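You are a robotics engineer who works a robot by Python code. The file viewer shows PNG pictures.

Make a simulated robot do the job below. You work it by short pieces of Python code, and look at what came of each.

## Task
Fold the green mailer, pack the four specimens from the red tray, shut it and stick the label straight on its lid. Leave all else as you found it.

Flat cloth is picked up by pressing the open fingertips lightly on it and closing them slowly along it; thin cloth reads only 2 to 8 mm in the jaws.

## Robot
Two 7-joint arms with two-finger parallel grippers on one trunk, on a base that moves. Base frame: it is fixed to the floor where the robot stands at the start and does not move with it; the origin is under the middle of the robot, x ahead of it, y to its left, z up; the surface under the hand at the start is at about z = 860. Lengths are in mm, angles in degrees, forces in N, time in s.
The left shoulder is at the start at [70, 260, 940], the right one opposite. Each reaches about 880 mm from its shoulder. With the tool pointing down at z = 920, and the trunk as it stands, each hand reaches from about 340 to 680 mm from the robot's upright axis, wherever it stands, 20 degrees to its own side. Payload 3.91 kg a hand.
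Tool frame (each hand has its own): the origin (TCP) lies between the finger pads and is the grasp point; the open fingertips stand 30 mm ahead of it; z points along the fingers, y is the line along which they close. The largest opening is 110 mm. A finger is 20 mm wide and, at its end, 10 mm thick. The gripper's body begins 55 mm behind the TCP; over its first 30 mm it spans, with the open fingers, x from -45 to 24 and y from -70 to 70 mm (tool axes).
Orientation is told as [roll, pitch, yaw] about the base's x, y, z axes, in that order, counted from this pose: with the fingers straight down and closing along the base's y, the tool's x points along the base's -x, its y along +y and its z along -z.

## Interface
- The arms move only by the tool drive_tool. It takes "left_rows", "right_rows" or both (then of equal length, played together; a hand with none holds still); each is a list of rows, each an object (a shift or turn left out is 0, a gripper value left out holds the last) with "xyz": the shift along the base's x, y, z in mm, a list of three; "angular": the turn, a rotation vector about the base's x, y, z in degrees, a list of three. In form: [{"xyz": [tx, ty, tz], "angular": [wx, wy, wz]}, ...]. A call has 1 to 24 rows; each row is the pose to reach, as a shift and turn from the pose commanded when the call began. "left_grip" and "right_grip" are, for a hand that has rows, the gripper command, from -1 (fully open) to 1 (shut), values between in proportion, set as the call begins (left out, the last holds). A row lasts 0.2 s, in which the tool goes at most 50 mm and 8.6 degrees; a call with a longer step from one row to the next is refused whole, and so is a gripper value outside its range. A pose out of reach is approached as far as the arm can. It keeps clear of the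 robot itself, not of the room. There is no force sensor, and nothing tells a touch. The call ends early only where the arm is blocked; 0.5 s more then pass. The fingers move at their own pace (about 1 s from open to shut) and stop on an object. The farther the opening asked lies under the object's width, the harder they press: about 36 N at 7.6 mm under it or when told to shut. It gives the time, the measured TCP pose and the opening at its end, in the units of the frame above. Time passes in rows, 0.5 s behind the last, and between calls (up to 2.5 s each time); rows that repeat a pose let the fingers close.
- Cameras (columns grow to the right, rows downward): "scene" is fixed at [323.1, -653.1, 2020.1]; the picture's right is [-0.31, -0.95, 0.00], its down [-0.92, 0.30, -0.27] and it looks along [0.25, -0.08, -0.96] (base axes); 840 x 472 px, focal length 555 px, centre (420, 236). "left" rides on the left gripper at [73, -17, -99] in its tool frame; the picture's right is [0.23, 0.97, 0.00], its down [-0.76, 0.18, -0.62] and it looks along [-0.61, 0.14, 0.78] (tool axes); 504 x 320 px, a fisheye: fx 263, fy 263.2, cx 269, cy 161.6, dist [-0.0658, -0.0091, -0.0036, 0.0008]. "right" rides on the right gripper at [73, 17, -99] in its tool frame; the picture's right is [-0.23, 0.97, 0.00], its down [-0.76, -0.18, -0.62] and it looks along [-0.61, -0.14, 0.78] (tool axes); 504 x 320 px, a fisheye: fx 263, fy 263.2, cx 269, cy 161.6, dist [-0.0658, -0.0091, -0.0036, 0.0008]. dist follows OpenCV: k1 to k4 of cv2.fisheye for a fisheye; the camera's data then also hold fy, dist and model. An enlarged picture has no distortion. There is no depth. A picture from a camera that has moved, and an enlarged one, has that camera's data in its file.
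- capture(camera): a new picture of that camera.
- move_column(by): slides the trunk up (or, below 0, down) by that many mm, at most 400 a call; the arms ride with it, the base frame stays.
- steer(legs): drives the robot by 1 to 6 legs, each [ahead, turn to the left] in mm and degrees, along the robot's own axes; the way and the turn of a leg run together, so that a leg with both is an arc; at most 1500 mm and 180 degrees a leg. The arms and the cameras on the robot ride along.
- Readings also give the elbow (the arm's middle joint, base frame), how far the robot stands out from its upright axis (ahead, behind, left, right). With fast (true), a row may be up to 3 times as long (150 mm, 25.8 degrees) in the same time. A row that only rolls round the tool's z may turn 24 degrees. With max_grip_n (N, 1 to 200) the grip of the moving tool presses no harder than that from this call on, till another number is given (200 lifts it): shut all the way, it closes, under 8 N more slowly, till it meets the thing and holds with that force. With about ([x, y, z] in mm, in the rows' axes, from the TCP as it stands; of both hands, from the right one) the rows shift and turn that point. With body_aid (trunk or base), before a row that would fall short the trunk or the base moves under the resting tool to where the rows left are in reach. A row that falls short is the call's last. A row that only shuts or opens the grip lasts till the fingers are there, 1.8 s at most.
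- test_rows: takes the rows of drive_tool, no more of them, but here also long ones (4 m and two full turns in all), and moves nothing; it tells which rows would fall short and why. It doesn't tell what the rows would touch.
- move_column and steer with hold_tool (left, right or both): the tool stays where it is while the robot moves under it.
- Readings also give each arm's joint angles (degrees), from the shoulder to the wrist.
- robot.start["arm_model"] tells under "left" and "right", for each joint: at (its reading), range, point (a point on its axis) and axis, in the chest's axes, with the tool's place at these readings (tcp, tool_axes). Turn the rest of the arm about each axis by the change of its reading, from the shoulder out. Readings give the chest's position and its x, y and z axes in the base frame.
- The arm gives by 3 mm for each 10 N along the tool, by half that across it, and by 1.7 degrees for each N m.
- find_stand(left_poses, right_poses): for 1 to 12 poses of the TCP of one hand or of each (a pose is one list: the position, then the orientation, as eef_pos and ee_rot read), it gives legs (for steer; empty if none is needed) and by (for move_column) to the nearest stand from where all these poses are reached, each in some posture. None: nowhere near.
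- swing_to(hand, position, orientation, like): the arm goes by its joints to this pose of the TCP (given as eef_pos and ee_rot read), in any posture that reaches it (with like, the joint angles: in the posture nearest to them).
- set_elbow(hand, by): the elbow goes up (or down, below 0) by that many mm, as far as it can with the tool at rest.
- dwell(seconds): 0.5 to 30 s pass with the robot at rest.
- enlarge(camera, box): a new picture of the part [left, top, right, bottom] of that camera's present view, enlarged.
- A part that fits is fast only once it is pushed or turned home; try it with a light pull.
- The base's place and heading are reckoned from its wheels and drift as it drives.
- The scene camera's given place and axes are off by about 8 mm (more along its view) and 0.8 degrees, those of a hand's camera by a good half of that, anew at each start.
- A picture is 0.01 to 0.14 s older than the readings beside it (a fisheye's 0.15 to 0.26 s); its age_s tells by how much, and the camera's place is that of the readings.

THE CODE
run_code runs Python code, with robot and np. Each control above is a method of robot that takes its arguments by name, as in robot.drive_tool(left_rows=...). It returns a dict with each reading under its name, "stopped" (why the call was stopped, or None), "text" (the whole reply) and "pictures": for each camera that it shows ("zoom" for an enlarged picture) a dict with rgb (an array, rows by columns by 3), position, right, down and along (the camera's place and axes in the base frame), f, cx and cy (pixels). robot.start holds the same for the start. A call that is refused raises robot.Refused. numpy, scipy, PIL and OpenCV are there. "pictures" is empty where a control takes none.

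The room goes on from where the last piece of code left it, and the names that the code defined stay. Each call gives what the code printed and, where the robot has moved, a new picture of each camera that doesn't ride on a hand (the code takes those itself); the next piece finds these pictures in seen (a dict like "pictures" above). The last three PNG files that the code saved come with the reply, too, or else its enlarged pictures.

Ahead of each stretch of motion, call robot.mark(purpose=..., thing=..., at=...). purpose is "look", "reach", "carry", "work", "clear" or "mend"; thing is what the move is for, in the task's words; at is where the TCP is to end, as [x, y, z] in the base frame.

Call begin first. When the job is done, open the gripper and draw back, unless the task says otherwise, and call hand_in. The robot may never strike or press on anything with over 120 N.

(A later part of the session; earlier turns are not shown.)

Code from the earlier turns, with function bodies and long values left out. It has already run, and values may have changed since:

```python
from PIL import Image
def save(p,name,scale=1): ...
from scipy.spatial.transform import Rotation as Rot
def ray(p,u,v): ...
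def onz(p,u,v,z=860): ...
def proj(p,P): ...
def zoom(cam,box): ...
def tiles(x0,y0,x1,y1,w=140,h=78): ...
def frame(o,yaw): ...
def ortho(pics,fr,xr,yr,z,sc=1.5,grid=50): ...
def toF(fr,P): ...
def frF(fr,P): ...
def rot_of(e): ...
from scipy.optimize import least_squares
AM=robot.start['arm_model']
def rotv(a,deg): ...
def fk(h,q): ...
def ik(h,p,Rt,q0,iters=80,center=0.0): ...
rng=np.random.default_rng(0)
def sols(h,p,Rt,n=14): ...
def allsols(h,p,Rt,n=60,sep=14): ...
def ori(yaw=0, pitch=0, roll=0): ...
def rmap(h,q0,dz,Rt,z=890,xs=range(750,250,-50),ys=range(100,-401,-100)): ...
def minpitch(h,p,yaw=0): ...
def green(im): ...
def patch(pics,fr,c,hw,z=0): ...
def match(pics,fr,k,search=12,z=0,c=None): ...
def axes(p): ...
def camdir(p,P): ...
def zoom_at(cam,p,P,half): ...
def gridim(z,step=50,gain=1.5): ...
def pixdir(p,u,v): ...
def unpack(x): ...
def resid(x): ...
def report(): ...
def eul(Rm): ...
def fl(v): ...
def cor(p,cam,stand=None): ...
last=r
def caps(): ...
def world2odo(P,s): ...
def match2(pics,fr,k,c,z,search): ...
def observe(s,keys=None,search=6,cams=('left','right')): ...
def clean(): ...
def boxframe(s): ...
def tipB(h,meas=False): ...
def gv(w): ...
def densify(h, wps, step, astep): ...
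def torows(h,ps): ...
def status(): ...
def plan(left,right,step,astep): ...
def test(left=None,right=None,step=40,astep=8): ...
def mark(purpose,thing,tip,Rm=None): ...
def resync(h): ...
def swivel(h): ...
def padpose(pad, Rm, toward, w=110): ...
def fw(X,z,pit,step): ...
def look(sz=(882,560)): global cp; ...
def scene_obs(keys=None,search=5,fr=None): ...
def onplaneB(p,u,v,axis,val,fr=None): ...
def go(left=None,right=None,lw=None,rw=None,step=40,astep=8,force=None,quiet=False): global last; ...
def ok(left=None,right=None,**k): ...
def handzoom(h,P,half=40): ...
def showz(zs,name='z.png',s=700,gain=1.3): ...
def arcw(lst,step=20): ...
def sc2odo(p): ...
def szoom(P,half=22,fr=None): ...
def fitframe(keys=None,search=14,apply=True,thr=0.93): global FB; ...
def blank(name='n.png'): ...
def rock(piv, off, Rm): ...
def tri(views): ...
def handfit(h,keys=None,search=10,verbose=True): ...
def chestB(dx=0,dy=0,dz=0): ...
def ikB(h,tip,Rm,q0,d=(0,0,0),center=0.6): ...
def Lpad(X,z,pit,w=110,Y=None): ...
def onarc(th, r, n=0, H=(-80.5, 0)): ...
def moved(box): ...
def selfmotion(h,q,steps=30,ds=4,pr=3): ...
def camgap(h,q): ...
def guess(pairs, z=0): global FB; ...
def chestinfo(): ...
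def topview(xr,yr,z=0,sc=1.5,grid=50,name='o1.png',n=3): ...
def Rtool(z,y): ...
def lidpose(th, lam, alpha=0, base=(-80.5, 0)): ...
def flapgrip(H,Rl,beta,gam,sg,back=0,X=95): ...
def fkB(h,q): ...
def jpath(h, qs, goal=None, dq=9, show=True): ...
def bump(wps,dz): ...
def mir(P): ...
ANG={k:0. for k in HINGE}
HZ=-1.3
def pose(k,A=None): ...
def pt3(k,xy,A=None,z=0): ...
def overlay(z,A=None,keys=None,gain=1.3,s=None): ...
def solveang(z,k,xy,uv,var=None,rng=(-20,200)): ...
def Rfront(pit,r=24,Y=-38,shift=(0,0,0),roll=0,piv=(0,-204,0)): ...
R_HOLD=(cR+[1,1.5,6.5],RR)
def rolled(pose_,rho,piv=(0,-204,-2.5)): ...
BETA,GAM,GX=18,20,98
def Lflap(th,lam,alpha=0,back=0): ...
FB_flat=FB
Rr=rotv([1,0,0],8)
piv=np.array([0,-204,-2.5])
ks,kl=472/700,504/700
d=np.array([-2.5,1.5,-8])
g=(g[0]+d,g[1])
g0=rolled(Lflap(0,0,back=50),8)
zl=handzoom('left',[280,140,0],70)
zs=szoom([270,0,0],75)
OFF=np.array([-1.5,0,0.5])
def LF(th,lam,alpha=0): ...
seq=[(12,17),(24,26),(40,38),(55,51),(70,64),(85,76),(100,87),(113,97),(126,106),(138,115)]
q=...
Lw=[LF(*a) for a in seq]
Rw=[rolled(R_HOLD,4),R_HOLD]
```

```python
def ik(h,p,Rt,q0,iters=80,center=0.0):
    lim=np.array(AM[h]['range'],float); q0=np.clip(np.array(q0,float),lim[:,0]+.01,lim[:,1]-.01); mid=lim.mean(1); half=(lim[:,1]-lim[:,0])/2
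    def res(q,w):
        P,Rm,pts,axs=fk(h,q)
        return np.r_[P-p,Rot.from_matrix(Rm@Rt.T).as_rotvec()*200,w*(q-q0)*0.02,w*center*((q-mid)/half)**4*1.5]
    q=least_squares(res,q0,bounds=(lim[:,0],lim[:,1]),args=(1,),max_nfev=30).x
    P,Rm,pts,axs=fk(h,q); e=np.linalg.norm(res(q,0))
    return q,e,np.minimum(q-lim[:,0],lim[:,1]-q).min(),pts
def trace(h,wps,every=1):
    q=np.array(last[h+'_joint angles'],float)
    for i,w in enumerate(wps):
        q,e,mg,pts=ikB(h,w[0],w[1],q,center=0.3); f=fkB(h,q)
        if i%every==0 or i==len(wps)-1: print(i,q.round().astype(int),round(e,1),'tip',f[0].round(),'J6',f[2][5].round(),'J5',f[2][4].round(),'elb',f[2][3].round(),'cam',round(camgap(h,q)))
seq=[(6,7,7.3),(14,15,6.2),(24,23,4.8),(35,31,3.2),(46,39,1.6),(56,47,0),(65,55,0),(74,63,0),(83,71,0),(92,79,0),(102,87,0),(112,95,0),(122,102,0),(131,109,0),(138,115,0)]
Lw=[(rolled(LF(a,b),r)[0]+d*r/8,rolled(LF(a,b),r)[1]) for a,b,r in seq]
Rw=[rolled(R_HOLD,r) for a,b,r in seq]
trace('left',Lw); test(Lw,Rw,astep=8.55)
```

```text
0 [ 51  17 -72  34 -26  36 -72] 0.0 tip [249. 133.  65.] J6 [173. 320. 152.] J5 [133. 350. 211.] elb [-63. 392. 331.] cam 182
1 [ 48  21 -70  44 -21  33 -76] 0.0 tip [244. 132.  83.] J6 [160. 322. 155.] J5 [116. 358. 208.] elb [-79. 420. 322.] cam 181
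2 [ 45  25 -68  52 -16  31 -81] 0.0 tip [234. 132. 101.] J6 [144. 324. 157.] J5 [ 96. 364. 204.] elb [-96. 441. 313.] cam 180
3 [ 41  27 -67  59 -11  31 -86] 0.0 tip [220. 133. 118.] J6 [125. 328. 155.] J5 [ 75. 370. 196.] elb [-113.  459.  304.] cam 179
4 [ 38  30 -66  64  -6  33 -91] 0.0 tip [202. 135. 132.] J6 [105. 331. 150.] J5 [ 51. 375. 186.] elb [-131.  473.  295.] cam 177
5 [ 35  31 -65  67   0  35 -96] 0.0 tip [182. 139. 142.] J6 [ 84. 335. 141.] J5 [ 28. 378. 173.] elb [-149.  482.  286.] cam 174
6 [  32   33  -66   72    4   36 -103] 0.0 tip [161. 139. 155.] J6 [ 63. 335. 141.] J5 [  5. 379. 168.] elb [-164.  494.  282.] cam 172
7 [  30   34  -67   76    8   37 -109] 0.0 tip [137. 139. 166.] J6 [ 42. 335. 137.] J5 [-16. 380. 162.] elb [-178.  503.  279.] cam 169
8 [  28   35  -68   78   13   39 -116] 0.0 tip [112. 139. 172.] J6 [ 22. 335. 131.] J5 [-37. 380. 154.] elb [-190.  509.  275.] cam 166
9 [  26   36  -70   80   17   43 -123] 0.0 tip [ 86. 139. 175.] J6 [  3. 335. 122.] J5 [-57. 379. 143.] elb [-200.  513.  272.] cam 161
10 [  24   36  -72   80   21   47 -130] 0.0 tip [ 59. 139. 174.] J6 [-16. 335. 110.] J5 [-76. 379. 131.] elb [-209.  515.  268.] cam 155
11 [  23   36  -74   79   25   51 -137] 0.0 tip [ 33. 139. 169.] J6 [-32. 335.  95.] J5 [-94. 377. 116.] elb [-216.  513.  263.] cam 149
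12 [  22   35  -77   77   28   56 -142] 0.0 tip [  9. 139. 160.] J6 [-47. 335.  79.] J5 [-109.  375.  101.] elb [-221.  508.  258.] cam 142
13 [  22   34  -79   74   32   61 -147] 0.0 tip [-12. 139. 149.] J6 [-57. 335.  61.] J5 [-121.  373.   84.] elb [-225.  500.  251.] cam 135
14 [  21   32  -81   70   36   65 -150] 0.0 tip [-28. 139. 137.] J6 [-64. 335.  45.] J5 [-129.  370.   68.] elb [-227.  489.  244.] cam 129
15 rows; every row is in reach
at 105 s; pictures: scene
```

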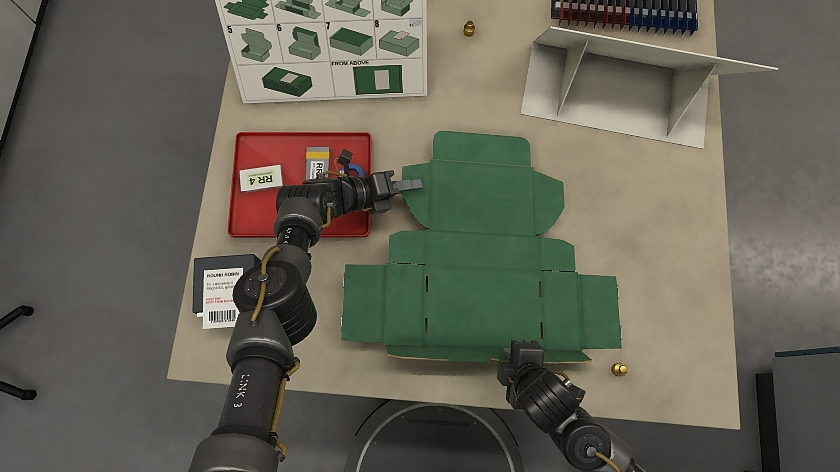

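```python
def LF(th,lam,alpha=0,gam=20,dz=0):
    g=flapgrip(*lidpose(th,lam,alpha),BETA,gam,1,X=GX); return (g[0]+OFF+[0,0,dz],g[1])
seq1=seq[:11]
gs=[20]*6+[19,17,15,13,11]
Lw=[(rolled(LF(a,b,0,g),r)[0]+d*r/8,rolled(LF(a,b,0,g),r)[1]) for (a,b,r),g in zip(seq1,gs)]
Rw=[rolled(R_HOLD,r) for a,b,r in seq1]
if ok(Lw,Rw,astep=8.55):
    mark('work','green mailer, back wall',*Lw[-1]); go(Lw,Rw,astep=8.55)
ANG.update(back=102,lid=-15,dL=11)
fitframe(['s1','s2','s3','il_b','il_f','ir_b','ir_f','kl','kr'],apply=False)
zs=szoom([60,0,60],120); zr=handzoom('right',[80,20,60],130)
Image.fromarray(np.hstack([overlay(zs,s=700),overlay(zr,s=700)])).save('z.png')
```

```text
11 rows; every row is in reach
left tip cmd [ 63.  139.6 173.9] meas-cmd [1.7 1.7 3.7] rot [-0.6 -1.1  1.1] w 1.9 q [  26   34  -64   74    4   57 -135]
right tip cmd [-93.6 -38.2  27.5] meas-cmd [-3.9  0.8  1.8] rot [0.2 0.2 0.2] w 2.4 q [ 13  23 -69 117   5 -91 -27]
drop ir_b [ 1.1 -2.4]
shift [-6.8 -0.1] turn 0.4 ['s2', 'il_f', 'ir_f'] res 1.34
at 108 s; pictures: scene, z.png
```

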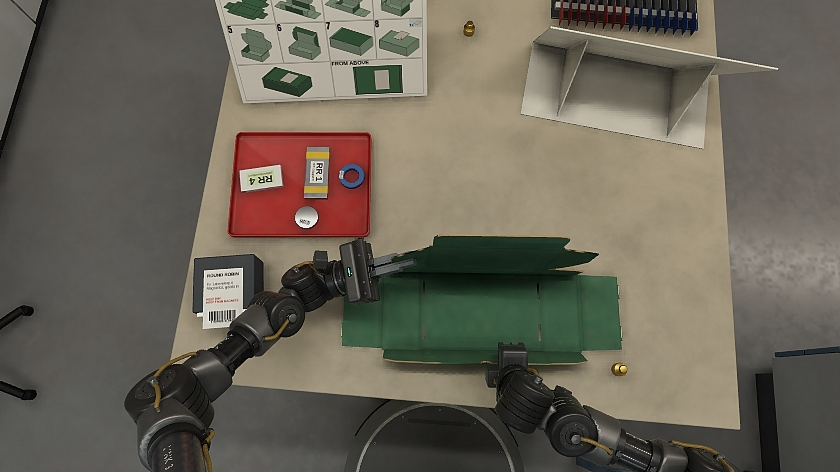

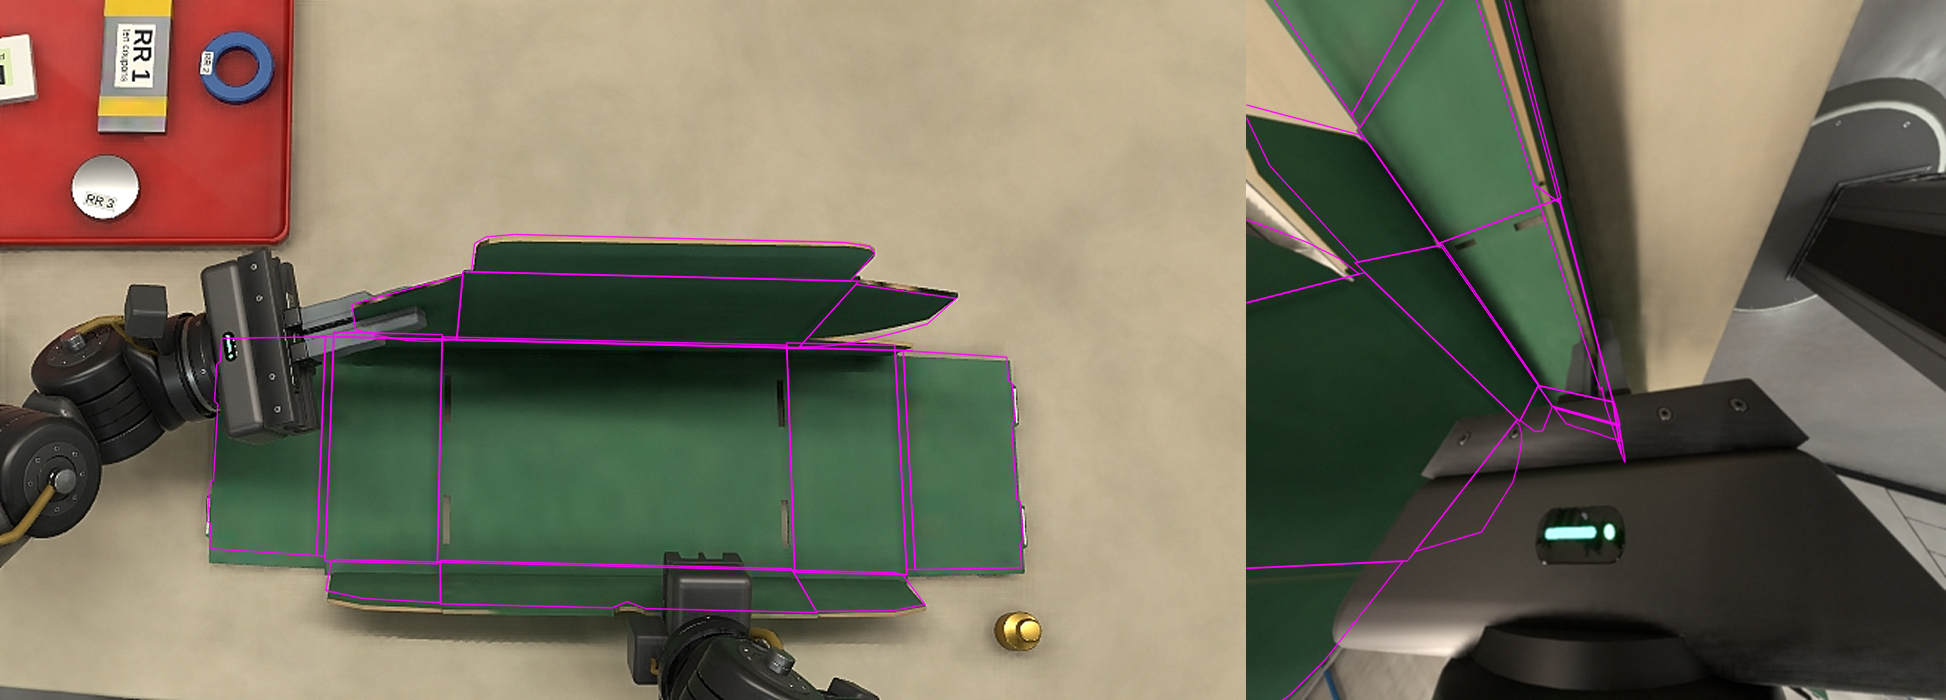

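```python
OFF=np.array([-6.5,0,2.0])
seq2=[(111,92,10,6),(120,97,8,13),(128,101,7,19),(135,105,6,23),(140,108,5,25)]
Lw=[LF(a,b,0,g,z) for a,b,g,z in seq2]; Rw=[(R_HOLD[0]+[0,0,z],R_HOLD[1]) for a,b,g,z in seq2]
trace('left',Lw)
if ok(Lw,Rw):
    mark('work','green mailer, back wall',*Lw[-1]); go(Lw,Rw)
ANG.update(back=140,lid=-32,dL=5)
FB=(frF(FB_flat,[-5,0,25]),FB_flat[1])
zs=szoom([60,0,60],120); zr=handzoom('right',[40,-130,30],100)
Image.fromarray(np.hstack([overlay(zs,s=700),overlay(zr,s=700)])).save('z.png'); FB=FB_flat
```

```text
0 [  26   36  -68   77    5   58 -139] 0.0 tip [ 38. 140. 178.] J6 [  4. 346. 108.] J5 [-49. 392. 141.] elb [-200.  513.  273.] cam 142
1 [  27   37  -71   77    7   61 -143] 0.0 tip [ 20. 140. 179.] J6 [ -1. 347. 108.] J5 [-53. 394. 141.] elb [-197.  518.  278.] cam 137
2 [  28   38  -75   78    9   62 -146] 0.0 tip [  5. 140. 177.] J6 [ -8. 347. 106.] J5 [-59. 395. 139.] elb [-195.  522.  282.] cam 134
3 [  29   38  -78   78   11   63 -149] 0.0 tip [ -9. 140. 173.] J6 [-12. 348. 102.] J5 [-63. 396. 136.] elb [-192.  523.  285.] cam 131
4 [  30   38  -82   77   13   65 -152] 0.0 tip [-18. 140. 169.] J6 [-14. 348.  99.] J5 [-65. 396. 133.] elb [-187.  523.  287.] cam 129
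5 rows; every row is in reach
left tip cmd [-17.8 139.9 169.1] meas-cmd [5.2 2.6 2.3] rot [-0.2 -1.4  1.1] w 3.3 q [  29   38  -78   78    8   65 -156]
right tip cmd [-93.6 -38.2  52.5] meas-cmd [-5.3  0.9 -1.7] rot [0.5 0.5 0.9] w 2.4 q [ 12  22 -66 121   6 -95 -31]
at 109 s; pictures: scene, z.png
```

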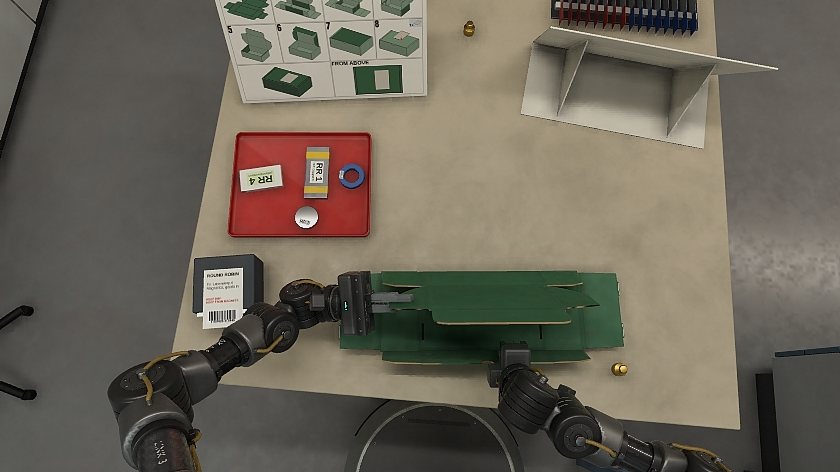

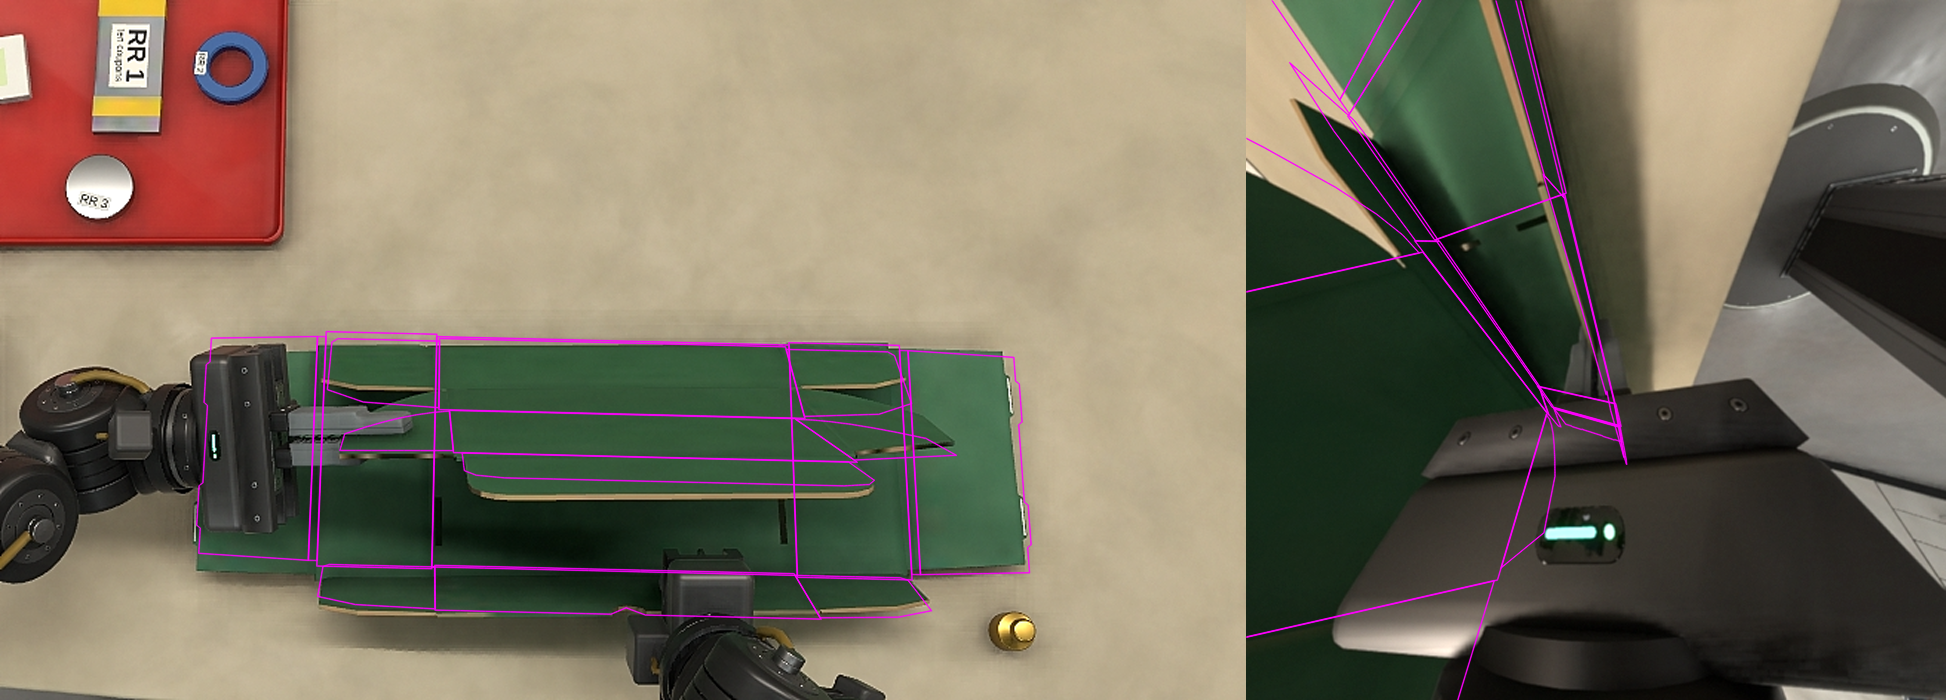

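```python
def fitmodel(corr,vars_,free='xyzwp',apply=False,prior=None):
    # corr: (view, scale, panel, xy, uv); frees some of x,y,z, yaw(w), pitch(p), roll(r) and the angles in vars_
    global FB
    idx=['xyzwpr'.index(c) for c in free]
    def mk(v):
        t=np.zeros(6); t[idx]=v[:len(idx)]; A=dict(ANG); A.update(zip(vars_,v[len(idx):]))
        return (frF(FB,t[:3]),FB[1]@rotv([0,0,1],t[3])@rotv([0,1,0],-t[4])@rotv([1,0,0],t[5])),A
    def res(v):
        fr,A=mk(v); out=[]
        for z,k,pan,xy,uv in corr:
            P=frF(fr,pt3(pan,xy,A)); out+=list((proj(z,P)-np.array(uv)*k)*((P-z['position'])@z['along'])/z['f']*(1 if z['rgb'].shape[1]==840 else 0.4))
        return np.array(out)
    s=least_squares(res,np.r_[np.zeros(len(idx)),[ANG[k] for k in vars_]],loss='soft_l1')
    print(dict(zip(list(free)+list(vars_),s.x.round(1).tolist())),'res',np.abs(s.fun).reshape(-1,2).max(1).round(1))
    fr,A=mk(s.x)
    if apply: FB=fr; ANG.update(A)
    return fr,A
ks,kl=472/700,504/700
corr=[(zs,ks,*c) for c in (('ebR',(139,-199),(905,381)),('ebL',(139,199),(324,382)),('ebL',(155,123),(437,390)),('ebR',(155,-123),(803,388)),('lid',(314.5,116),(457,460)),('lid',(314.5,-116),(857,457)),('dR',(284,-183),(955,446)),('tuck',(385.5,90),(490,499)),('tuck',(385.5,-90),(860,494)),('iL',(-75,284.5),(197,570)),('iR',(75,-284.5),(1001,352)),('iR',(-75,-284.5),(1025,564)),('oL',(81.7,203.5),(318,346)))]
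corr+=[(zr,kl,*c) for c in (('ebR',(139,-199),(53,100)),('ebR',(87,-199),(126,135)),('ebR',(155,-123),(157,265)))]
fr,A=fitmodel(corr,['back','lid'],'xyzwp')
```

```text
{'x': -7.3, 'y': 1.8, 'z': 16.1, 'w': 1.7, 'p': -1.4, 'back': 124.1, 'lid': -8.6} res [1.3 0.7 1.3 1.7 3.1 1.5 2.3 7.4 9.6 2.  0.8 0.4 2.  2.1 0.5 4.2]
at 109 s; pictures: none, as the robot has not moved
```

```python
def worldpose(fr,A,k):  # panel pose in FB_flat coordinates
    Rk,t=pose(k,A); Rf=FB_flat[1].T@fr[1]; return Rf@Rk, toF(FB_flat,fr[0])+Rf@t
def grip_rel(h,fr,A,k,meas=True):
    Rp,tp=worldpose(fr,A,k); p,Rm=tipB(h,meas); return Rp.T@(p-tp),Rp.T@Rm
A['dL']=4
GL=grip_rel('left',fr,A,'dL'); print('left grip on flap',GL[0].round(1),GL[1].round(2))
Rp,tp=worldpose(fr,A,'floor'); pr,Rmr=tipB('right',True); crease=Rp@np.array([-80.5,-38,HZ])+tp
GRv=Rmr.T@(crease-pr); print('front crease in right tool',GRv.round(1))
def both(alpha,back,lid,Bc=(73,15),Rrot=None,gam=4):
    Rf=rotv([0,1,0],-alpha); t=np.array([Bc[0],0,Bc[1]])-Rf@np.array([80,0,0.]); f=(frF(FB_flat,t),FB_flat[1]@Rf)
    A=dict(ANG); A.update(back=back,lid=lid,dL=gam); Rp,tp=worldpose(f,A,'dL')
    Rr=R_HOLD[1] if Rrot is None else Rrot
    return (Rp@GL[0]+tp,Rp@GL[1]),(Rf@np.array([-80.5,-38,HZ])+t-Rr@GRv,Rr),f,A
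st_=[both(-5,125,-7),both(-11,129,-6),both(-17,134,-5)]
Lw=[s[0] for s in st_]; Rw=[s[1] for s in st_]
print(tipB('left')[0].round(),[w[0].round() for w in Lw]); print(tipB('right')[0].round(),[w[0].round() for w in Rw]); trace('left',Lw)
if ok(Lw,Rw):
    mark('work','green mailer, back wall',*Rw[-1]); go(Lw,Rw,step=20)
def show2(f,A,c1=[40,0,60],h1=100,hand='right',c2=[40,-130,30],h2=100):
    global FB,zs,zr
    F0=FB; FB=f; zs=szoom(c1,h1); zr=handzoom(hand,c2,h2)
    Image.fromarray(np.hstack([overlay(z,A,s=700) for z in (zs,zr) if z is not None])).save('z.png'); FB=F0
show2(*st_[-1][2:])
```

```text
left grip on flap [258.6 140.6  -5.2] [[ 0.95  0.08  0.31]
 [ 0.31 -0.01 -0.95]
 [-0.07  1.   -0.03]]
front crease in right tool [ 1.8  1.1 36.2]
[-18. 140. 169.] [array([ -3., 141., 175.]), array([  1., 141., 177.]), array([  2., 141., 177.])]
[-94. -38.  52.] [array([-100.,  -36.,   62.]), array([-97., -36.,  78.]), array([-93., -36.,  95.])]
0 [  31   38  -79   76    8   66 -153] 0.0 tip [ -3. 141. 175.] J6 [  3. 349. 104.] J5 [-47. 396. 140.] elb [-181.  519.  288.] cam 127
1 [  31   38  -79   76   10   66 -151] 0.0 tip [  1. 141. 177.] J6 [  5. 349. 106.] J5 [-46. 396. 141.] elb [-180.  519.  288.] cam 128
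2 [  32   37  -80   76   11   66 -150] 0.0 tip [  2. 141. 177.] J6 [  6. 349. 106.] J5 [-45. 395. 140.] elb [-178.  518.  289.] cam 129
3 rows; right hand would fall short: row 3 (row 3: the arm would meet the robot's body; short by 8.0 mm and 0.0 degrees; another posture of the arm reaches the last pose; with body_aid the robot looks for a place from which the rows are in reach)
at 109 s; pictures: scene, z.png
```

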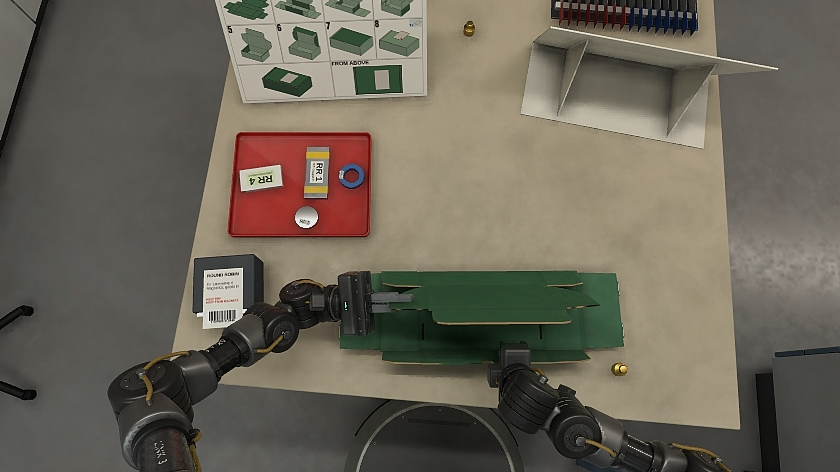

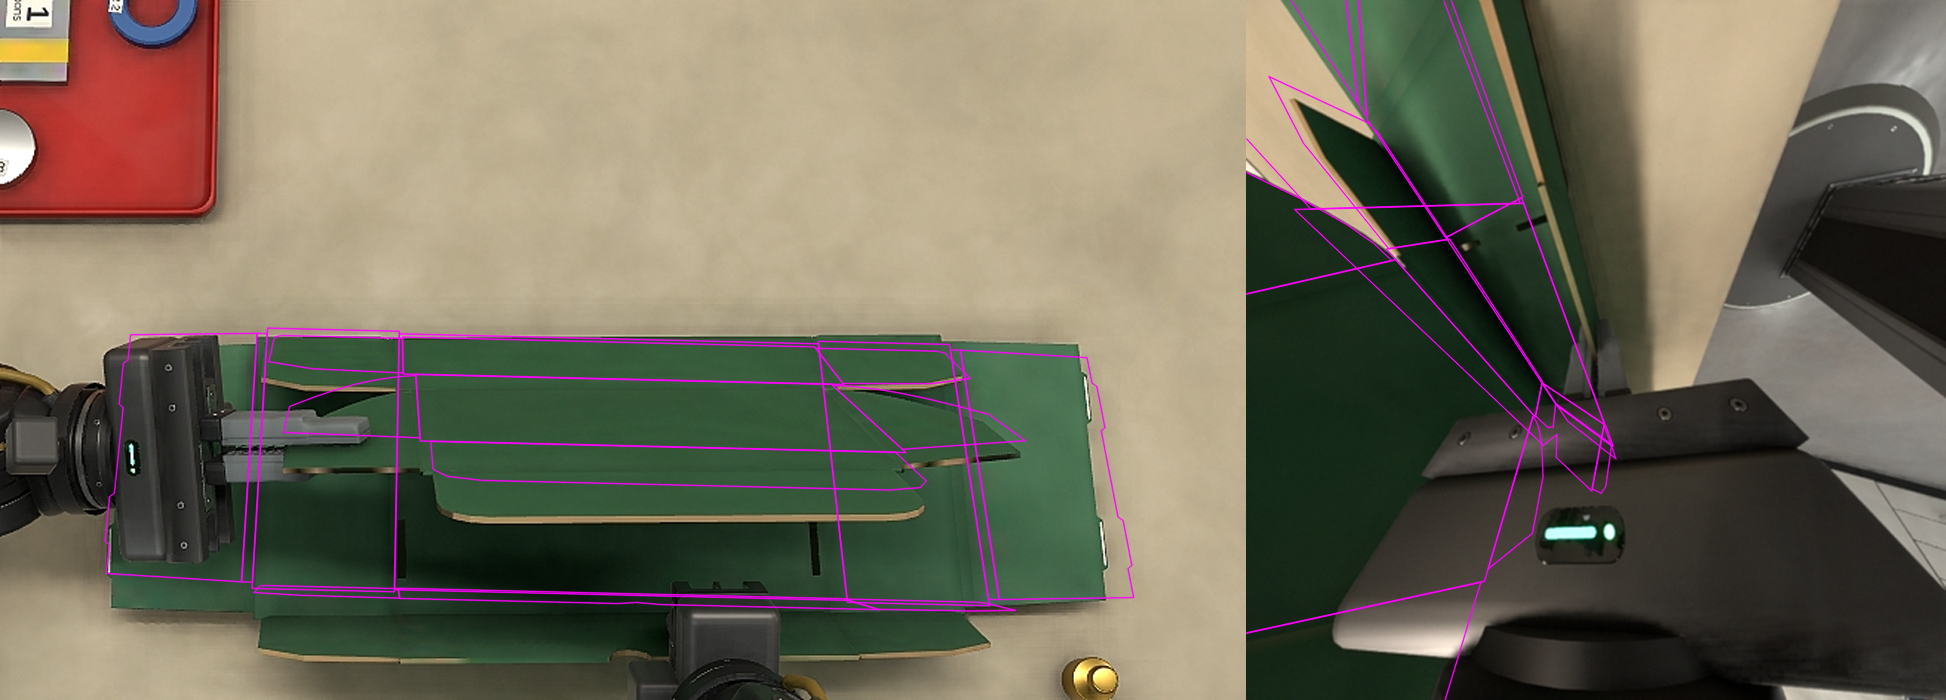

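```python
st_=[both(-5,125,-7,(80,15),ori(90,24)),both(-11,129,-6,(89,15),ori(90,27)),both(-17,134,-5,(98,15),ori(90,30))]
Lw=[s[0] for s in st_]; Rw=[s[1] for s in st_]
if ok(Lw,Rw):
    mark('work','green mailer, back wall',*Rw[-1]); go(Lw,Rw,step=20)
show2(*st_[-1][2:])
```

```text
3 rows; every row is in reach
left tip cmd [ 26.6 140.8 177.4] meas-cmd [1.4 1.8 2.2] rot [ 0.1 -1.1  0.7] w 2.1 q [  33   35  -76   71    6   68 -152]
right tip cmd [-73.  -36.2  92.5] meas-cmd [-3.3  3.6 -1. ] rot [ 0.3  0.4 -0. ] w 2.4 q [ 24  25 -78 125   0 -98 -14]
at 110 s; pictures: scene, z.png
```

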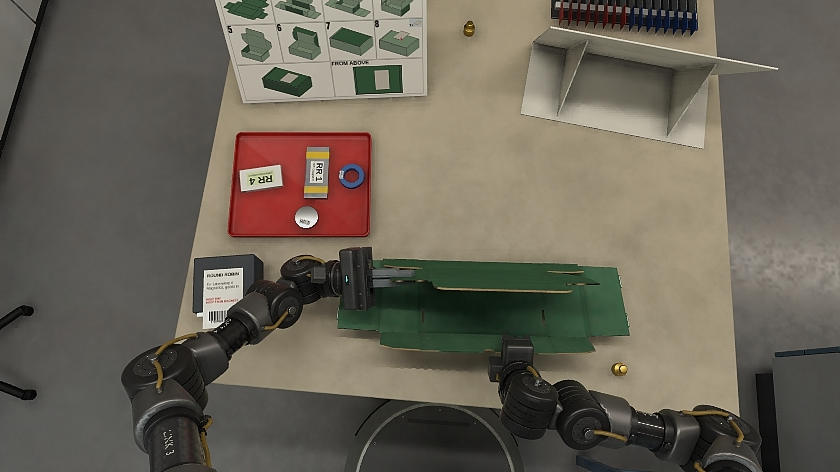

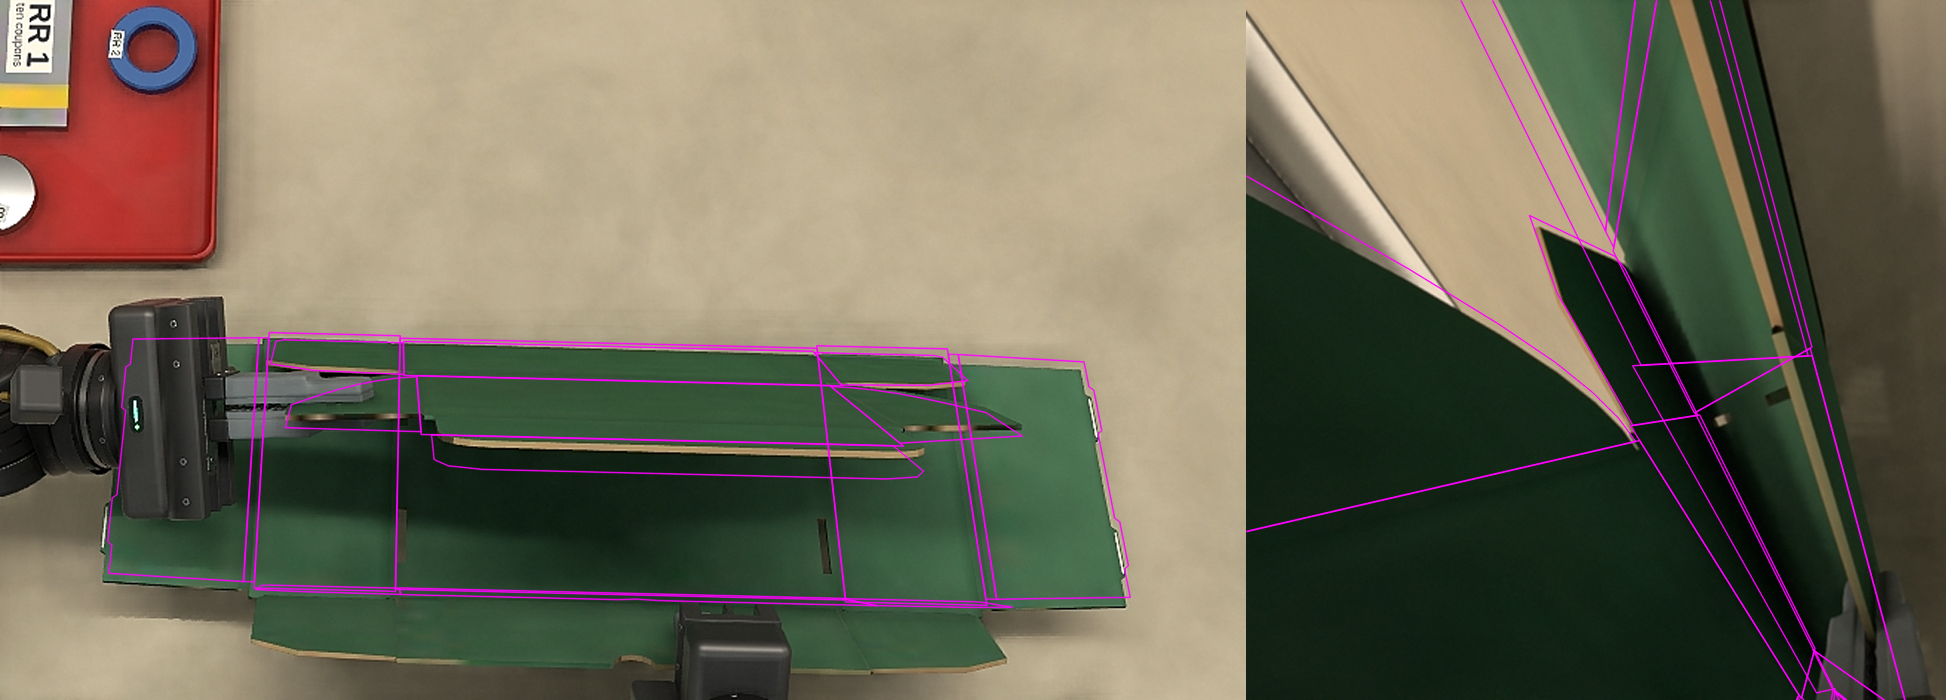

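```python
def both(alpha,back,lid,Bc=(73,15),Rrot=None,gam=4,dy=0):
    Rf=rotv([0,1,0],-alpha); t=np.array([Bc[0],dy,Bc[1]])-Rf@np.array([80,0,0.]); f=(frF(FB_flat,t),FB_flat[1]@Rf)
    A=dict(ANG); A.update(back=back,lid=lid,dL=gam); Rp,tp=worldpose(f,A,'dL')
    Rr=R_HOLD[1] if Rrot is None else Rrot
    return (Rp@GL[0]+tp,Rp@GL[1]),(Rf@np.array([-80.5,-38,HZ])+t-Rr@GRv,Rr),f,A
st_=[both(-11,122,-4,(98,13),ori(90,27),4,4),both(-6,110,-2,(98,10),ori(90,24),4,9),both(-2,98,0,(98,5),ori(90,22),4,15),both(0,85,1,(98,0),ori(90,20),4,20)]
Lw=[s[0] for s in st_]; Rw=[s[1] for s in st_]
if ok(Lw,Rw):
    mark('work','green mailer, back wall',*Lw[-1]); go(Lw,Rw,step=30,quiet=True); go([Lw[-1]],lw=90)
show2(*st_[-1][2:],c2=[80,-130,60])
```

```text
5 rows; every row is in reach
left tip cmd [114.  160.8 176.6] meas-cmd [-0.7 -1.3  1.9] rot [-0.3  0.1  0.2] w 89.8 q [  35   30  -65   58   -4   70 -127]
right tip cmd [-73.9 -16.2  33. ] meas-cmd [-0.2  1.8 -0.9] rot [-0.2 -0.3 -0.1] w 2.4 q [ 12  17 -64 113   6 -93 -34]
at 113 s; pictures: scene, z.png
```

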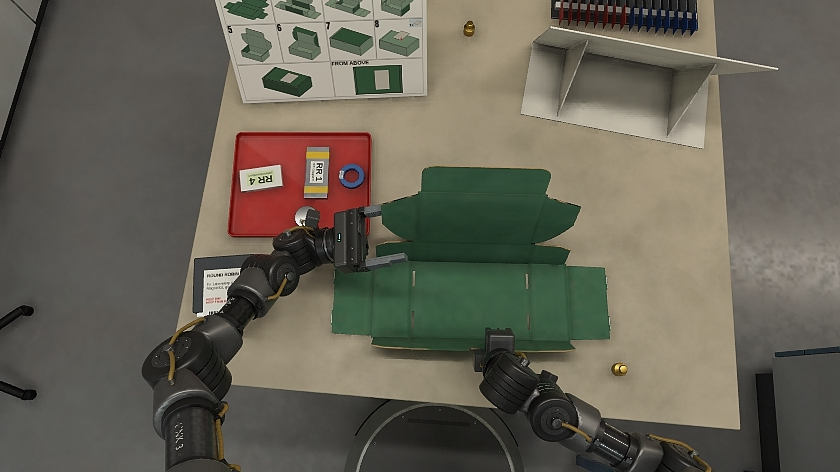

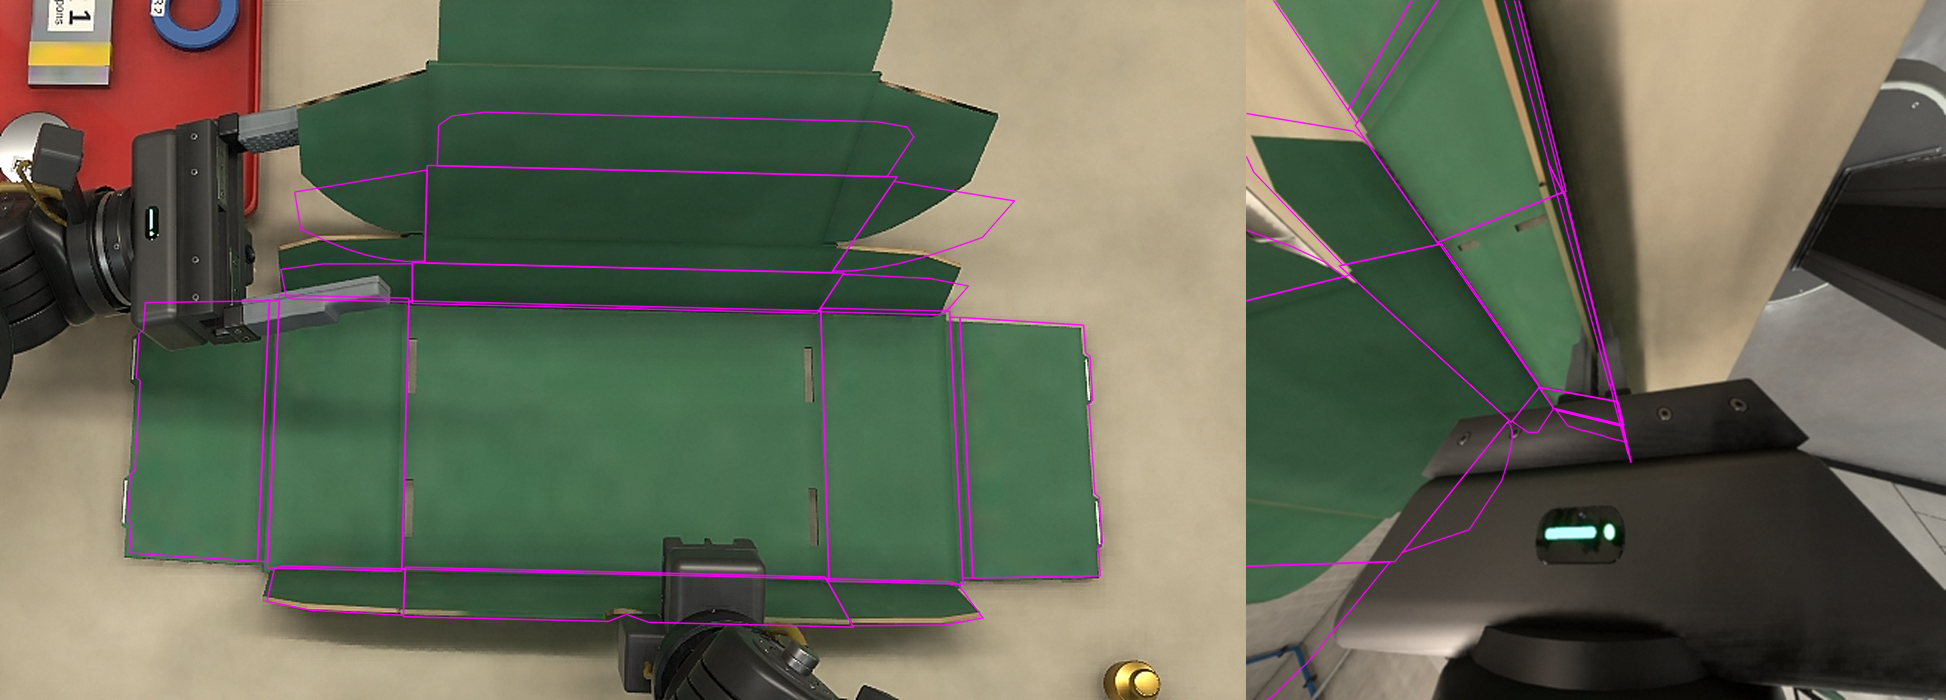

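```python
FB=st_[-1][2]; ANG.update(back=72,lid=-2,dL=0,front=67)
corr=[(zs,ks,*c) for c in (('ebR',(139,-199),(960,268)),('ebL',(139,199),(280,249)),('ebR',(155,-123),(836,247)),('lid',(314.5,116),(428,63)),('lid',(314.5,-116),(881,73)),('dR',(284,-183),(997,116)),('dR',(225.5,-183),(971,181)),('iL',(-75,284.5),(125,556)),('iR',(75,-284.5),(1083,328)),('iR',(-75,-284.5),(1098,579)),('oR',(81.7,-203.5),(948,320)),('oL',(-81.7,203.5),(259,567)))]
corr+=[(zr,kl,*c) for c in (('ebR',(139,-199),(8,138)),('ebR',(87,-199),(120,141)),('ebR',(155,-123),(108,281)))]
fr,A=fitmodel(corr,['back','lid'],'xyw',apply=True)
zl=handzoom('left',pt3('dL',(250,170)),80); Image.fromarray(overlay(zl,s=800)).save('z.png'); status()
```

```text
{'x': -2.0, 'y': 3.0, 'w': -0.1, 'back': 70.5, 'lid': 0.4} res [0.8 1.5 0.6 1.9 1.  0.6 0.6 0.6 2.2 1.6 3.1 2.  3.3 2.7 3.6]
left tip cmd [ 97.7 138.  176.6] meas-cmd [-0.7 -1.3  1.9] rot [-0.3  0.1  0.2] w 89.8 q [  35   30  -65   58   -4   70 -127]
right tip cmd [-89.8 -39.4  33. ] meas-cmd [-0.2  1.8 -0.9] rot [-0.2 -0.3 -0.1] w 2.4 q [ 12  17 -64 113   6 -93 -34]
at 113 s; pictures: z.png
```

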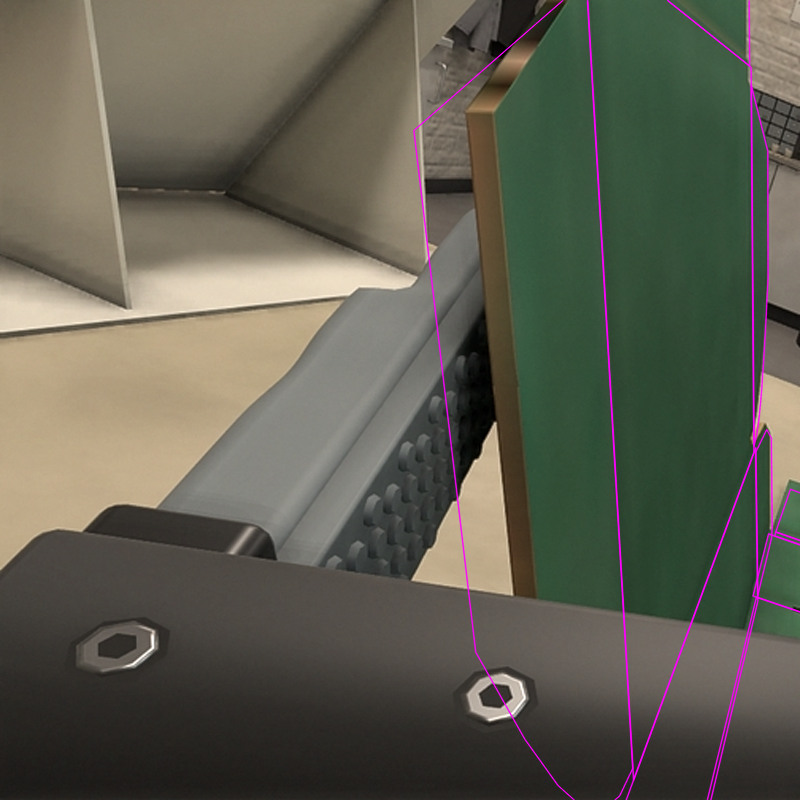

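```python
FB_flat=FB
GL=(GL[0]+[0,0,0],GL[1])
def Lat(back,lid=0,gam=4,alpha=0,Bc=(80,0)): return both(alpha,back,lid,Bc,None,gam)[0]
print(Lat(85,1)[0].round(1),tipB('left')[0].round(1))
Lw=[Lat(76),Lat(68),Lat(62)]
if ok(Lw):
    mark('work','green mailer, back wall',*Lw[-1]); go(Lw,step=25)
ANG.update(back=62)
show2(FB,ANG,c1=[110,0,70],hand='left',c2=pt3('dL',(250,170)),h2=100)
```

```text
[ 96.  140.8 176.6] [ 97.7 138.  176.6]
4 rows; every row is in reach
left tip cmd [165.8 140.8 155.3] meas-cmd [-0.4  2.1  1.7] rot [-0.2 -0.1  0. ] w 89.7 q [  41   22  -63   38  -13   72 -110]
right tip cmd [-89.8 -39.4  33. ] meas-cmd [-1.4  2.2 -0.3] rot [-0.2 -0.3 -0.2] w 2.4 q [ 12  17 -64 113   6 -93 -34]
at 115 s; pictures: scene, z.png
```

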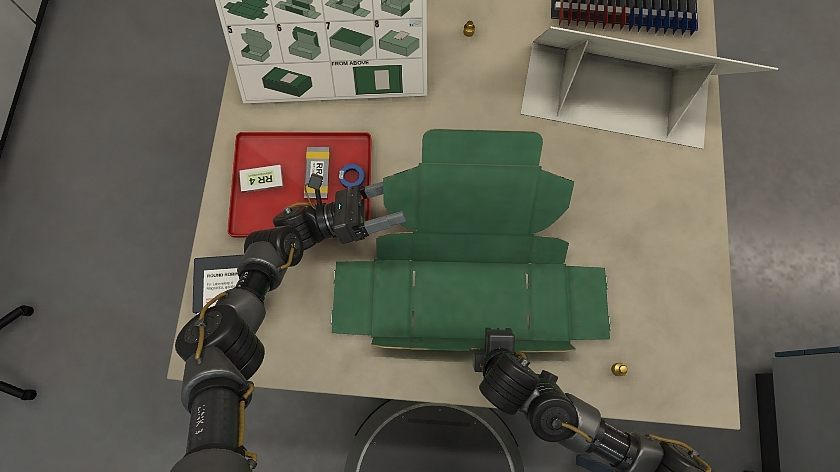

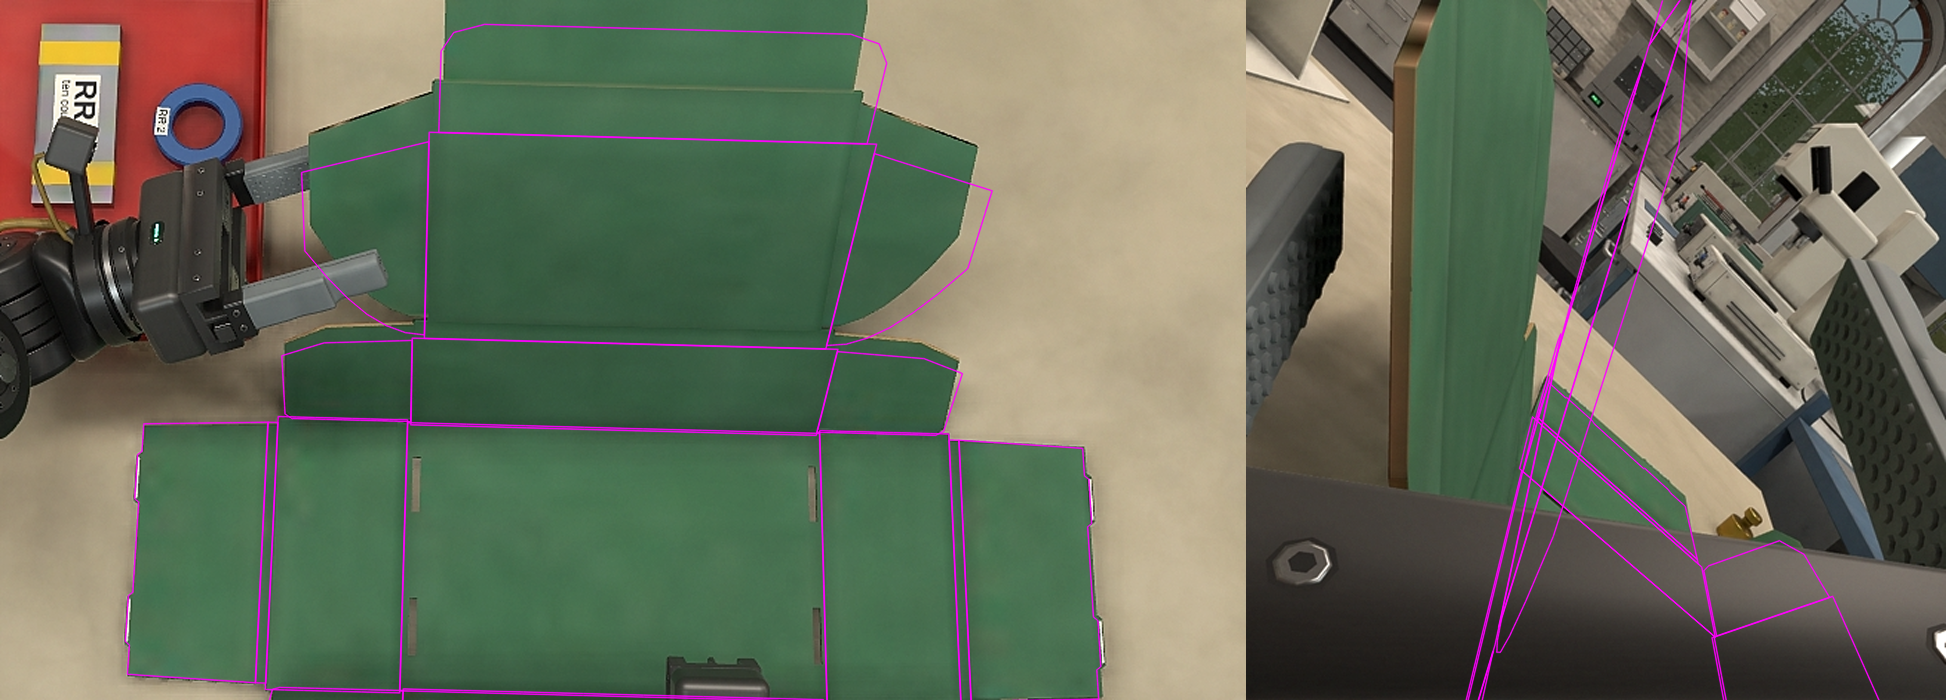

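```python
corr=[(zs,ks,*c) for c in (('ebR',(139,-199),(959,361)),('ebL',(139,199),(286,343)),('ebL',(151,174),(328,328)),('ebR',(151,-174),(921,344)),('ebR',(155,-123),(835,336)),('lid',(314.5,116),(434,81)),('lid',(314.5,-116),(862,92)),('dR',(284,-183),(977,147)),('dR',(225.5,-183),(959,236)),('iL',(-75,284.5),(128,676)),('iR',(75,-284.5),(1084,448)),('iL',(75,284.5),(144,425)))]
fr,A=fitmodel(corr,['back','lid'],'xyw',apply=True); FB_flat=FB
```

```text
{'x': -0.7, 'y': -0.6, 'w': 0.0, 'back': 50.7, 'lid': -0.4} res [0.5 1.  0.9 0.3 0.2 1.2 1.  0.9 0.1 0.3 0.9 0.5]
at 115 s; pictures: none, as the robot has not moved
```

```python
RLs=ori(180,10,-30)
print(RLs.round(2))
def allB(h,tip,Rm,n=25):
    o,A=chestB(); Rw=FB[1]@Rm; p=A.T@(frF(FB,tip)-30*Rw[:,2]-o); lim=np.array(AM[h]['range']); out=[]
    for i in range(n):
        q,e,mg,pts=ik(h,p,A.T@Rw,rng.uniform(lim[:,0],lim[:,1]),center=0.15)
        if e<1.5 and not any(np.abs(q-x[0]).max()<18 for x in out): out.append((q,mg))
    for q,mg in sorted(out,key=lambda x:-x[1]): print('   ',q.round().astype(int),round(mg),fkB(h,q)[2][3].round(),round(camgap(h,q)))
for tip,Rm in (([130,180,30],RLs),([-95,183,40],RLs),([-5,275,15],ori(180,10,-45)),([-5,110,60],ori(180,10,-10)),([-5,120,8],ori(180,10,0))):
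    print(tip); allB('left',np.array(tip,float),Rm)
chestinfo()
```

```text
[[ 0.98 -0.    0.17]
 [ 0.09 -0.87 -0.49]
 [ 0.15  0.5  -0.85]]
[130, 180, 30]
    [ 59  33 -91  74 -39  -1 -53] 45 [-81. 464. 386.] 178
    [ 51  32 -73  72 -49  -8 -62] 35 [-101.  459.  352.] 176
    [  70   31 -114   76  -24    4  -41] 33 [-56. 455. 428.] 181
    [ 34  20 -25  65 -71 -33 -86] 13 [-146.  403.  274.] 168
    [ 27 -20  37  77  -5 -92 163] 3 [-196.  174.  246.] 173
    [  28  -18   44   74  -38  -92 -170] 2 [-189.  190.  245.] 171
    [ 82 -10 147  70  55 -12  25] 0 [-11. 233. 478.] 173
[-95, 183, 40]
    [ 19  46 -55 117 -50 -35 -55] 27 [-256.  545.  295.] 158
    [ 46  50 -96 118 -27 -31 -48] 26 [-175.  558.  369.] 159
    [  69   42 -133  118   -4  -30  -41] 14 [-98. 523. 433.] 158
    [  5  33 -26 116 -72 -39 -61] 12 [-314.  490.  235.] 156
    [  -7  -23   13  118   42 -106  127] 0 [-396.  157.  204.] 154
    [ 78 -15 147 116  75 -40 -18] 0 [-25. 199. 452.] 147
[-5, 275, 15]
    [ 46  56 -95  91 -16  12 -60] 52 [-194.  584.  388.] 183
    [ 30  54 -68  89 -33   9 -69] 51 [-230.  580.  351.] 181
    [ 16  46 -36  87 -53   1 -80] 31 [-267.  552.  297.] 179
    [  59   53 -119   91   -1   12  -52] 28 [-158.  575.  418.] 184
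    [ 10  38 -17  84 -68  -6 -88] 16 [-284.  517.  261.] 178
    [ 71   7 144  80  83 -19  -7] 1 [-30. 346. 409.] 166
    [  72   45 -147   91   19   11  -41] 0 [-109.  543.  446.] 184
    [  22  -19   56   90   24 -115  116] 0 [-229.  191.  223.] 141
[-5, 110, 60]
    [ 65  22 -99 103 -64 -35 -13] 20 [-45. 394. 400.] 152
    [   3  -16    0  106  -38 -101 -141] 7 [-329.  190.  196.] 153
    [  92    3 -147  106  -25  -23    7] 0 [  2. 284. 543.] 163
    [  12    3  -40  104   54 -102  172] 0 [-277.  291.  190.] 166
    [ 47  21 -70 100 -84 -45 -22] 0 [-98. 392. 317.] 142
[-5, 120, 8]
    [  70   11 -117   93  -59  -31   -7] 25 [-25. 326. 416.] 156
    [   7    1  -26   97  -15  -95 -137] 20 [-303.  284.  184.] 156
    [ 19   3 -56  89  80 -99 158] 4 [-239.  287.  203.] 168
    [  85   -3 -147   96  -35  -20   10] 0 [ -6. 242. 496.] 166
    [ 15   4 -50  93  61 -97 172] 0 [-261.  294.  195.] 170
    [ 46  15 -75  88 -84 -51 -25] 0 [-99. 355. 304.] 135
chest [-458.1   40.3  556.7] heading -2.52
at 115 s; pictures: none, as the robot has not moved
```

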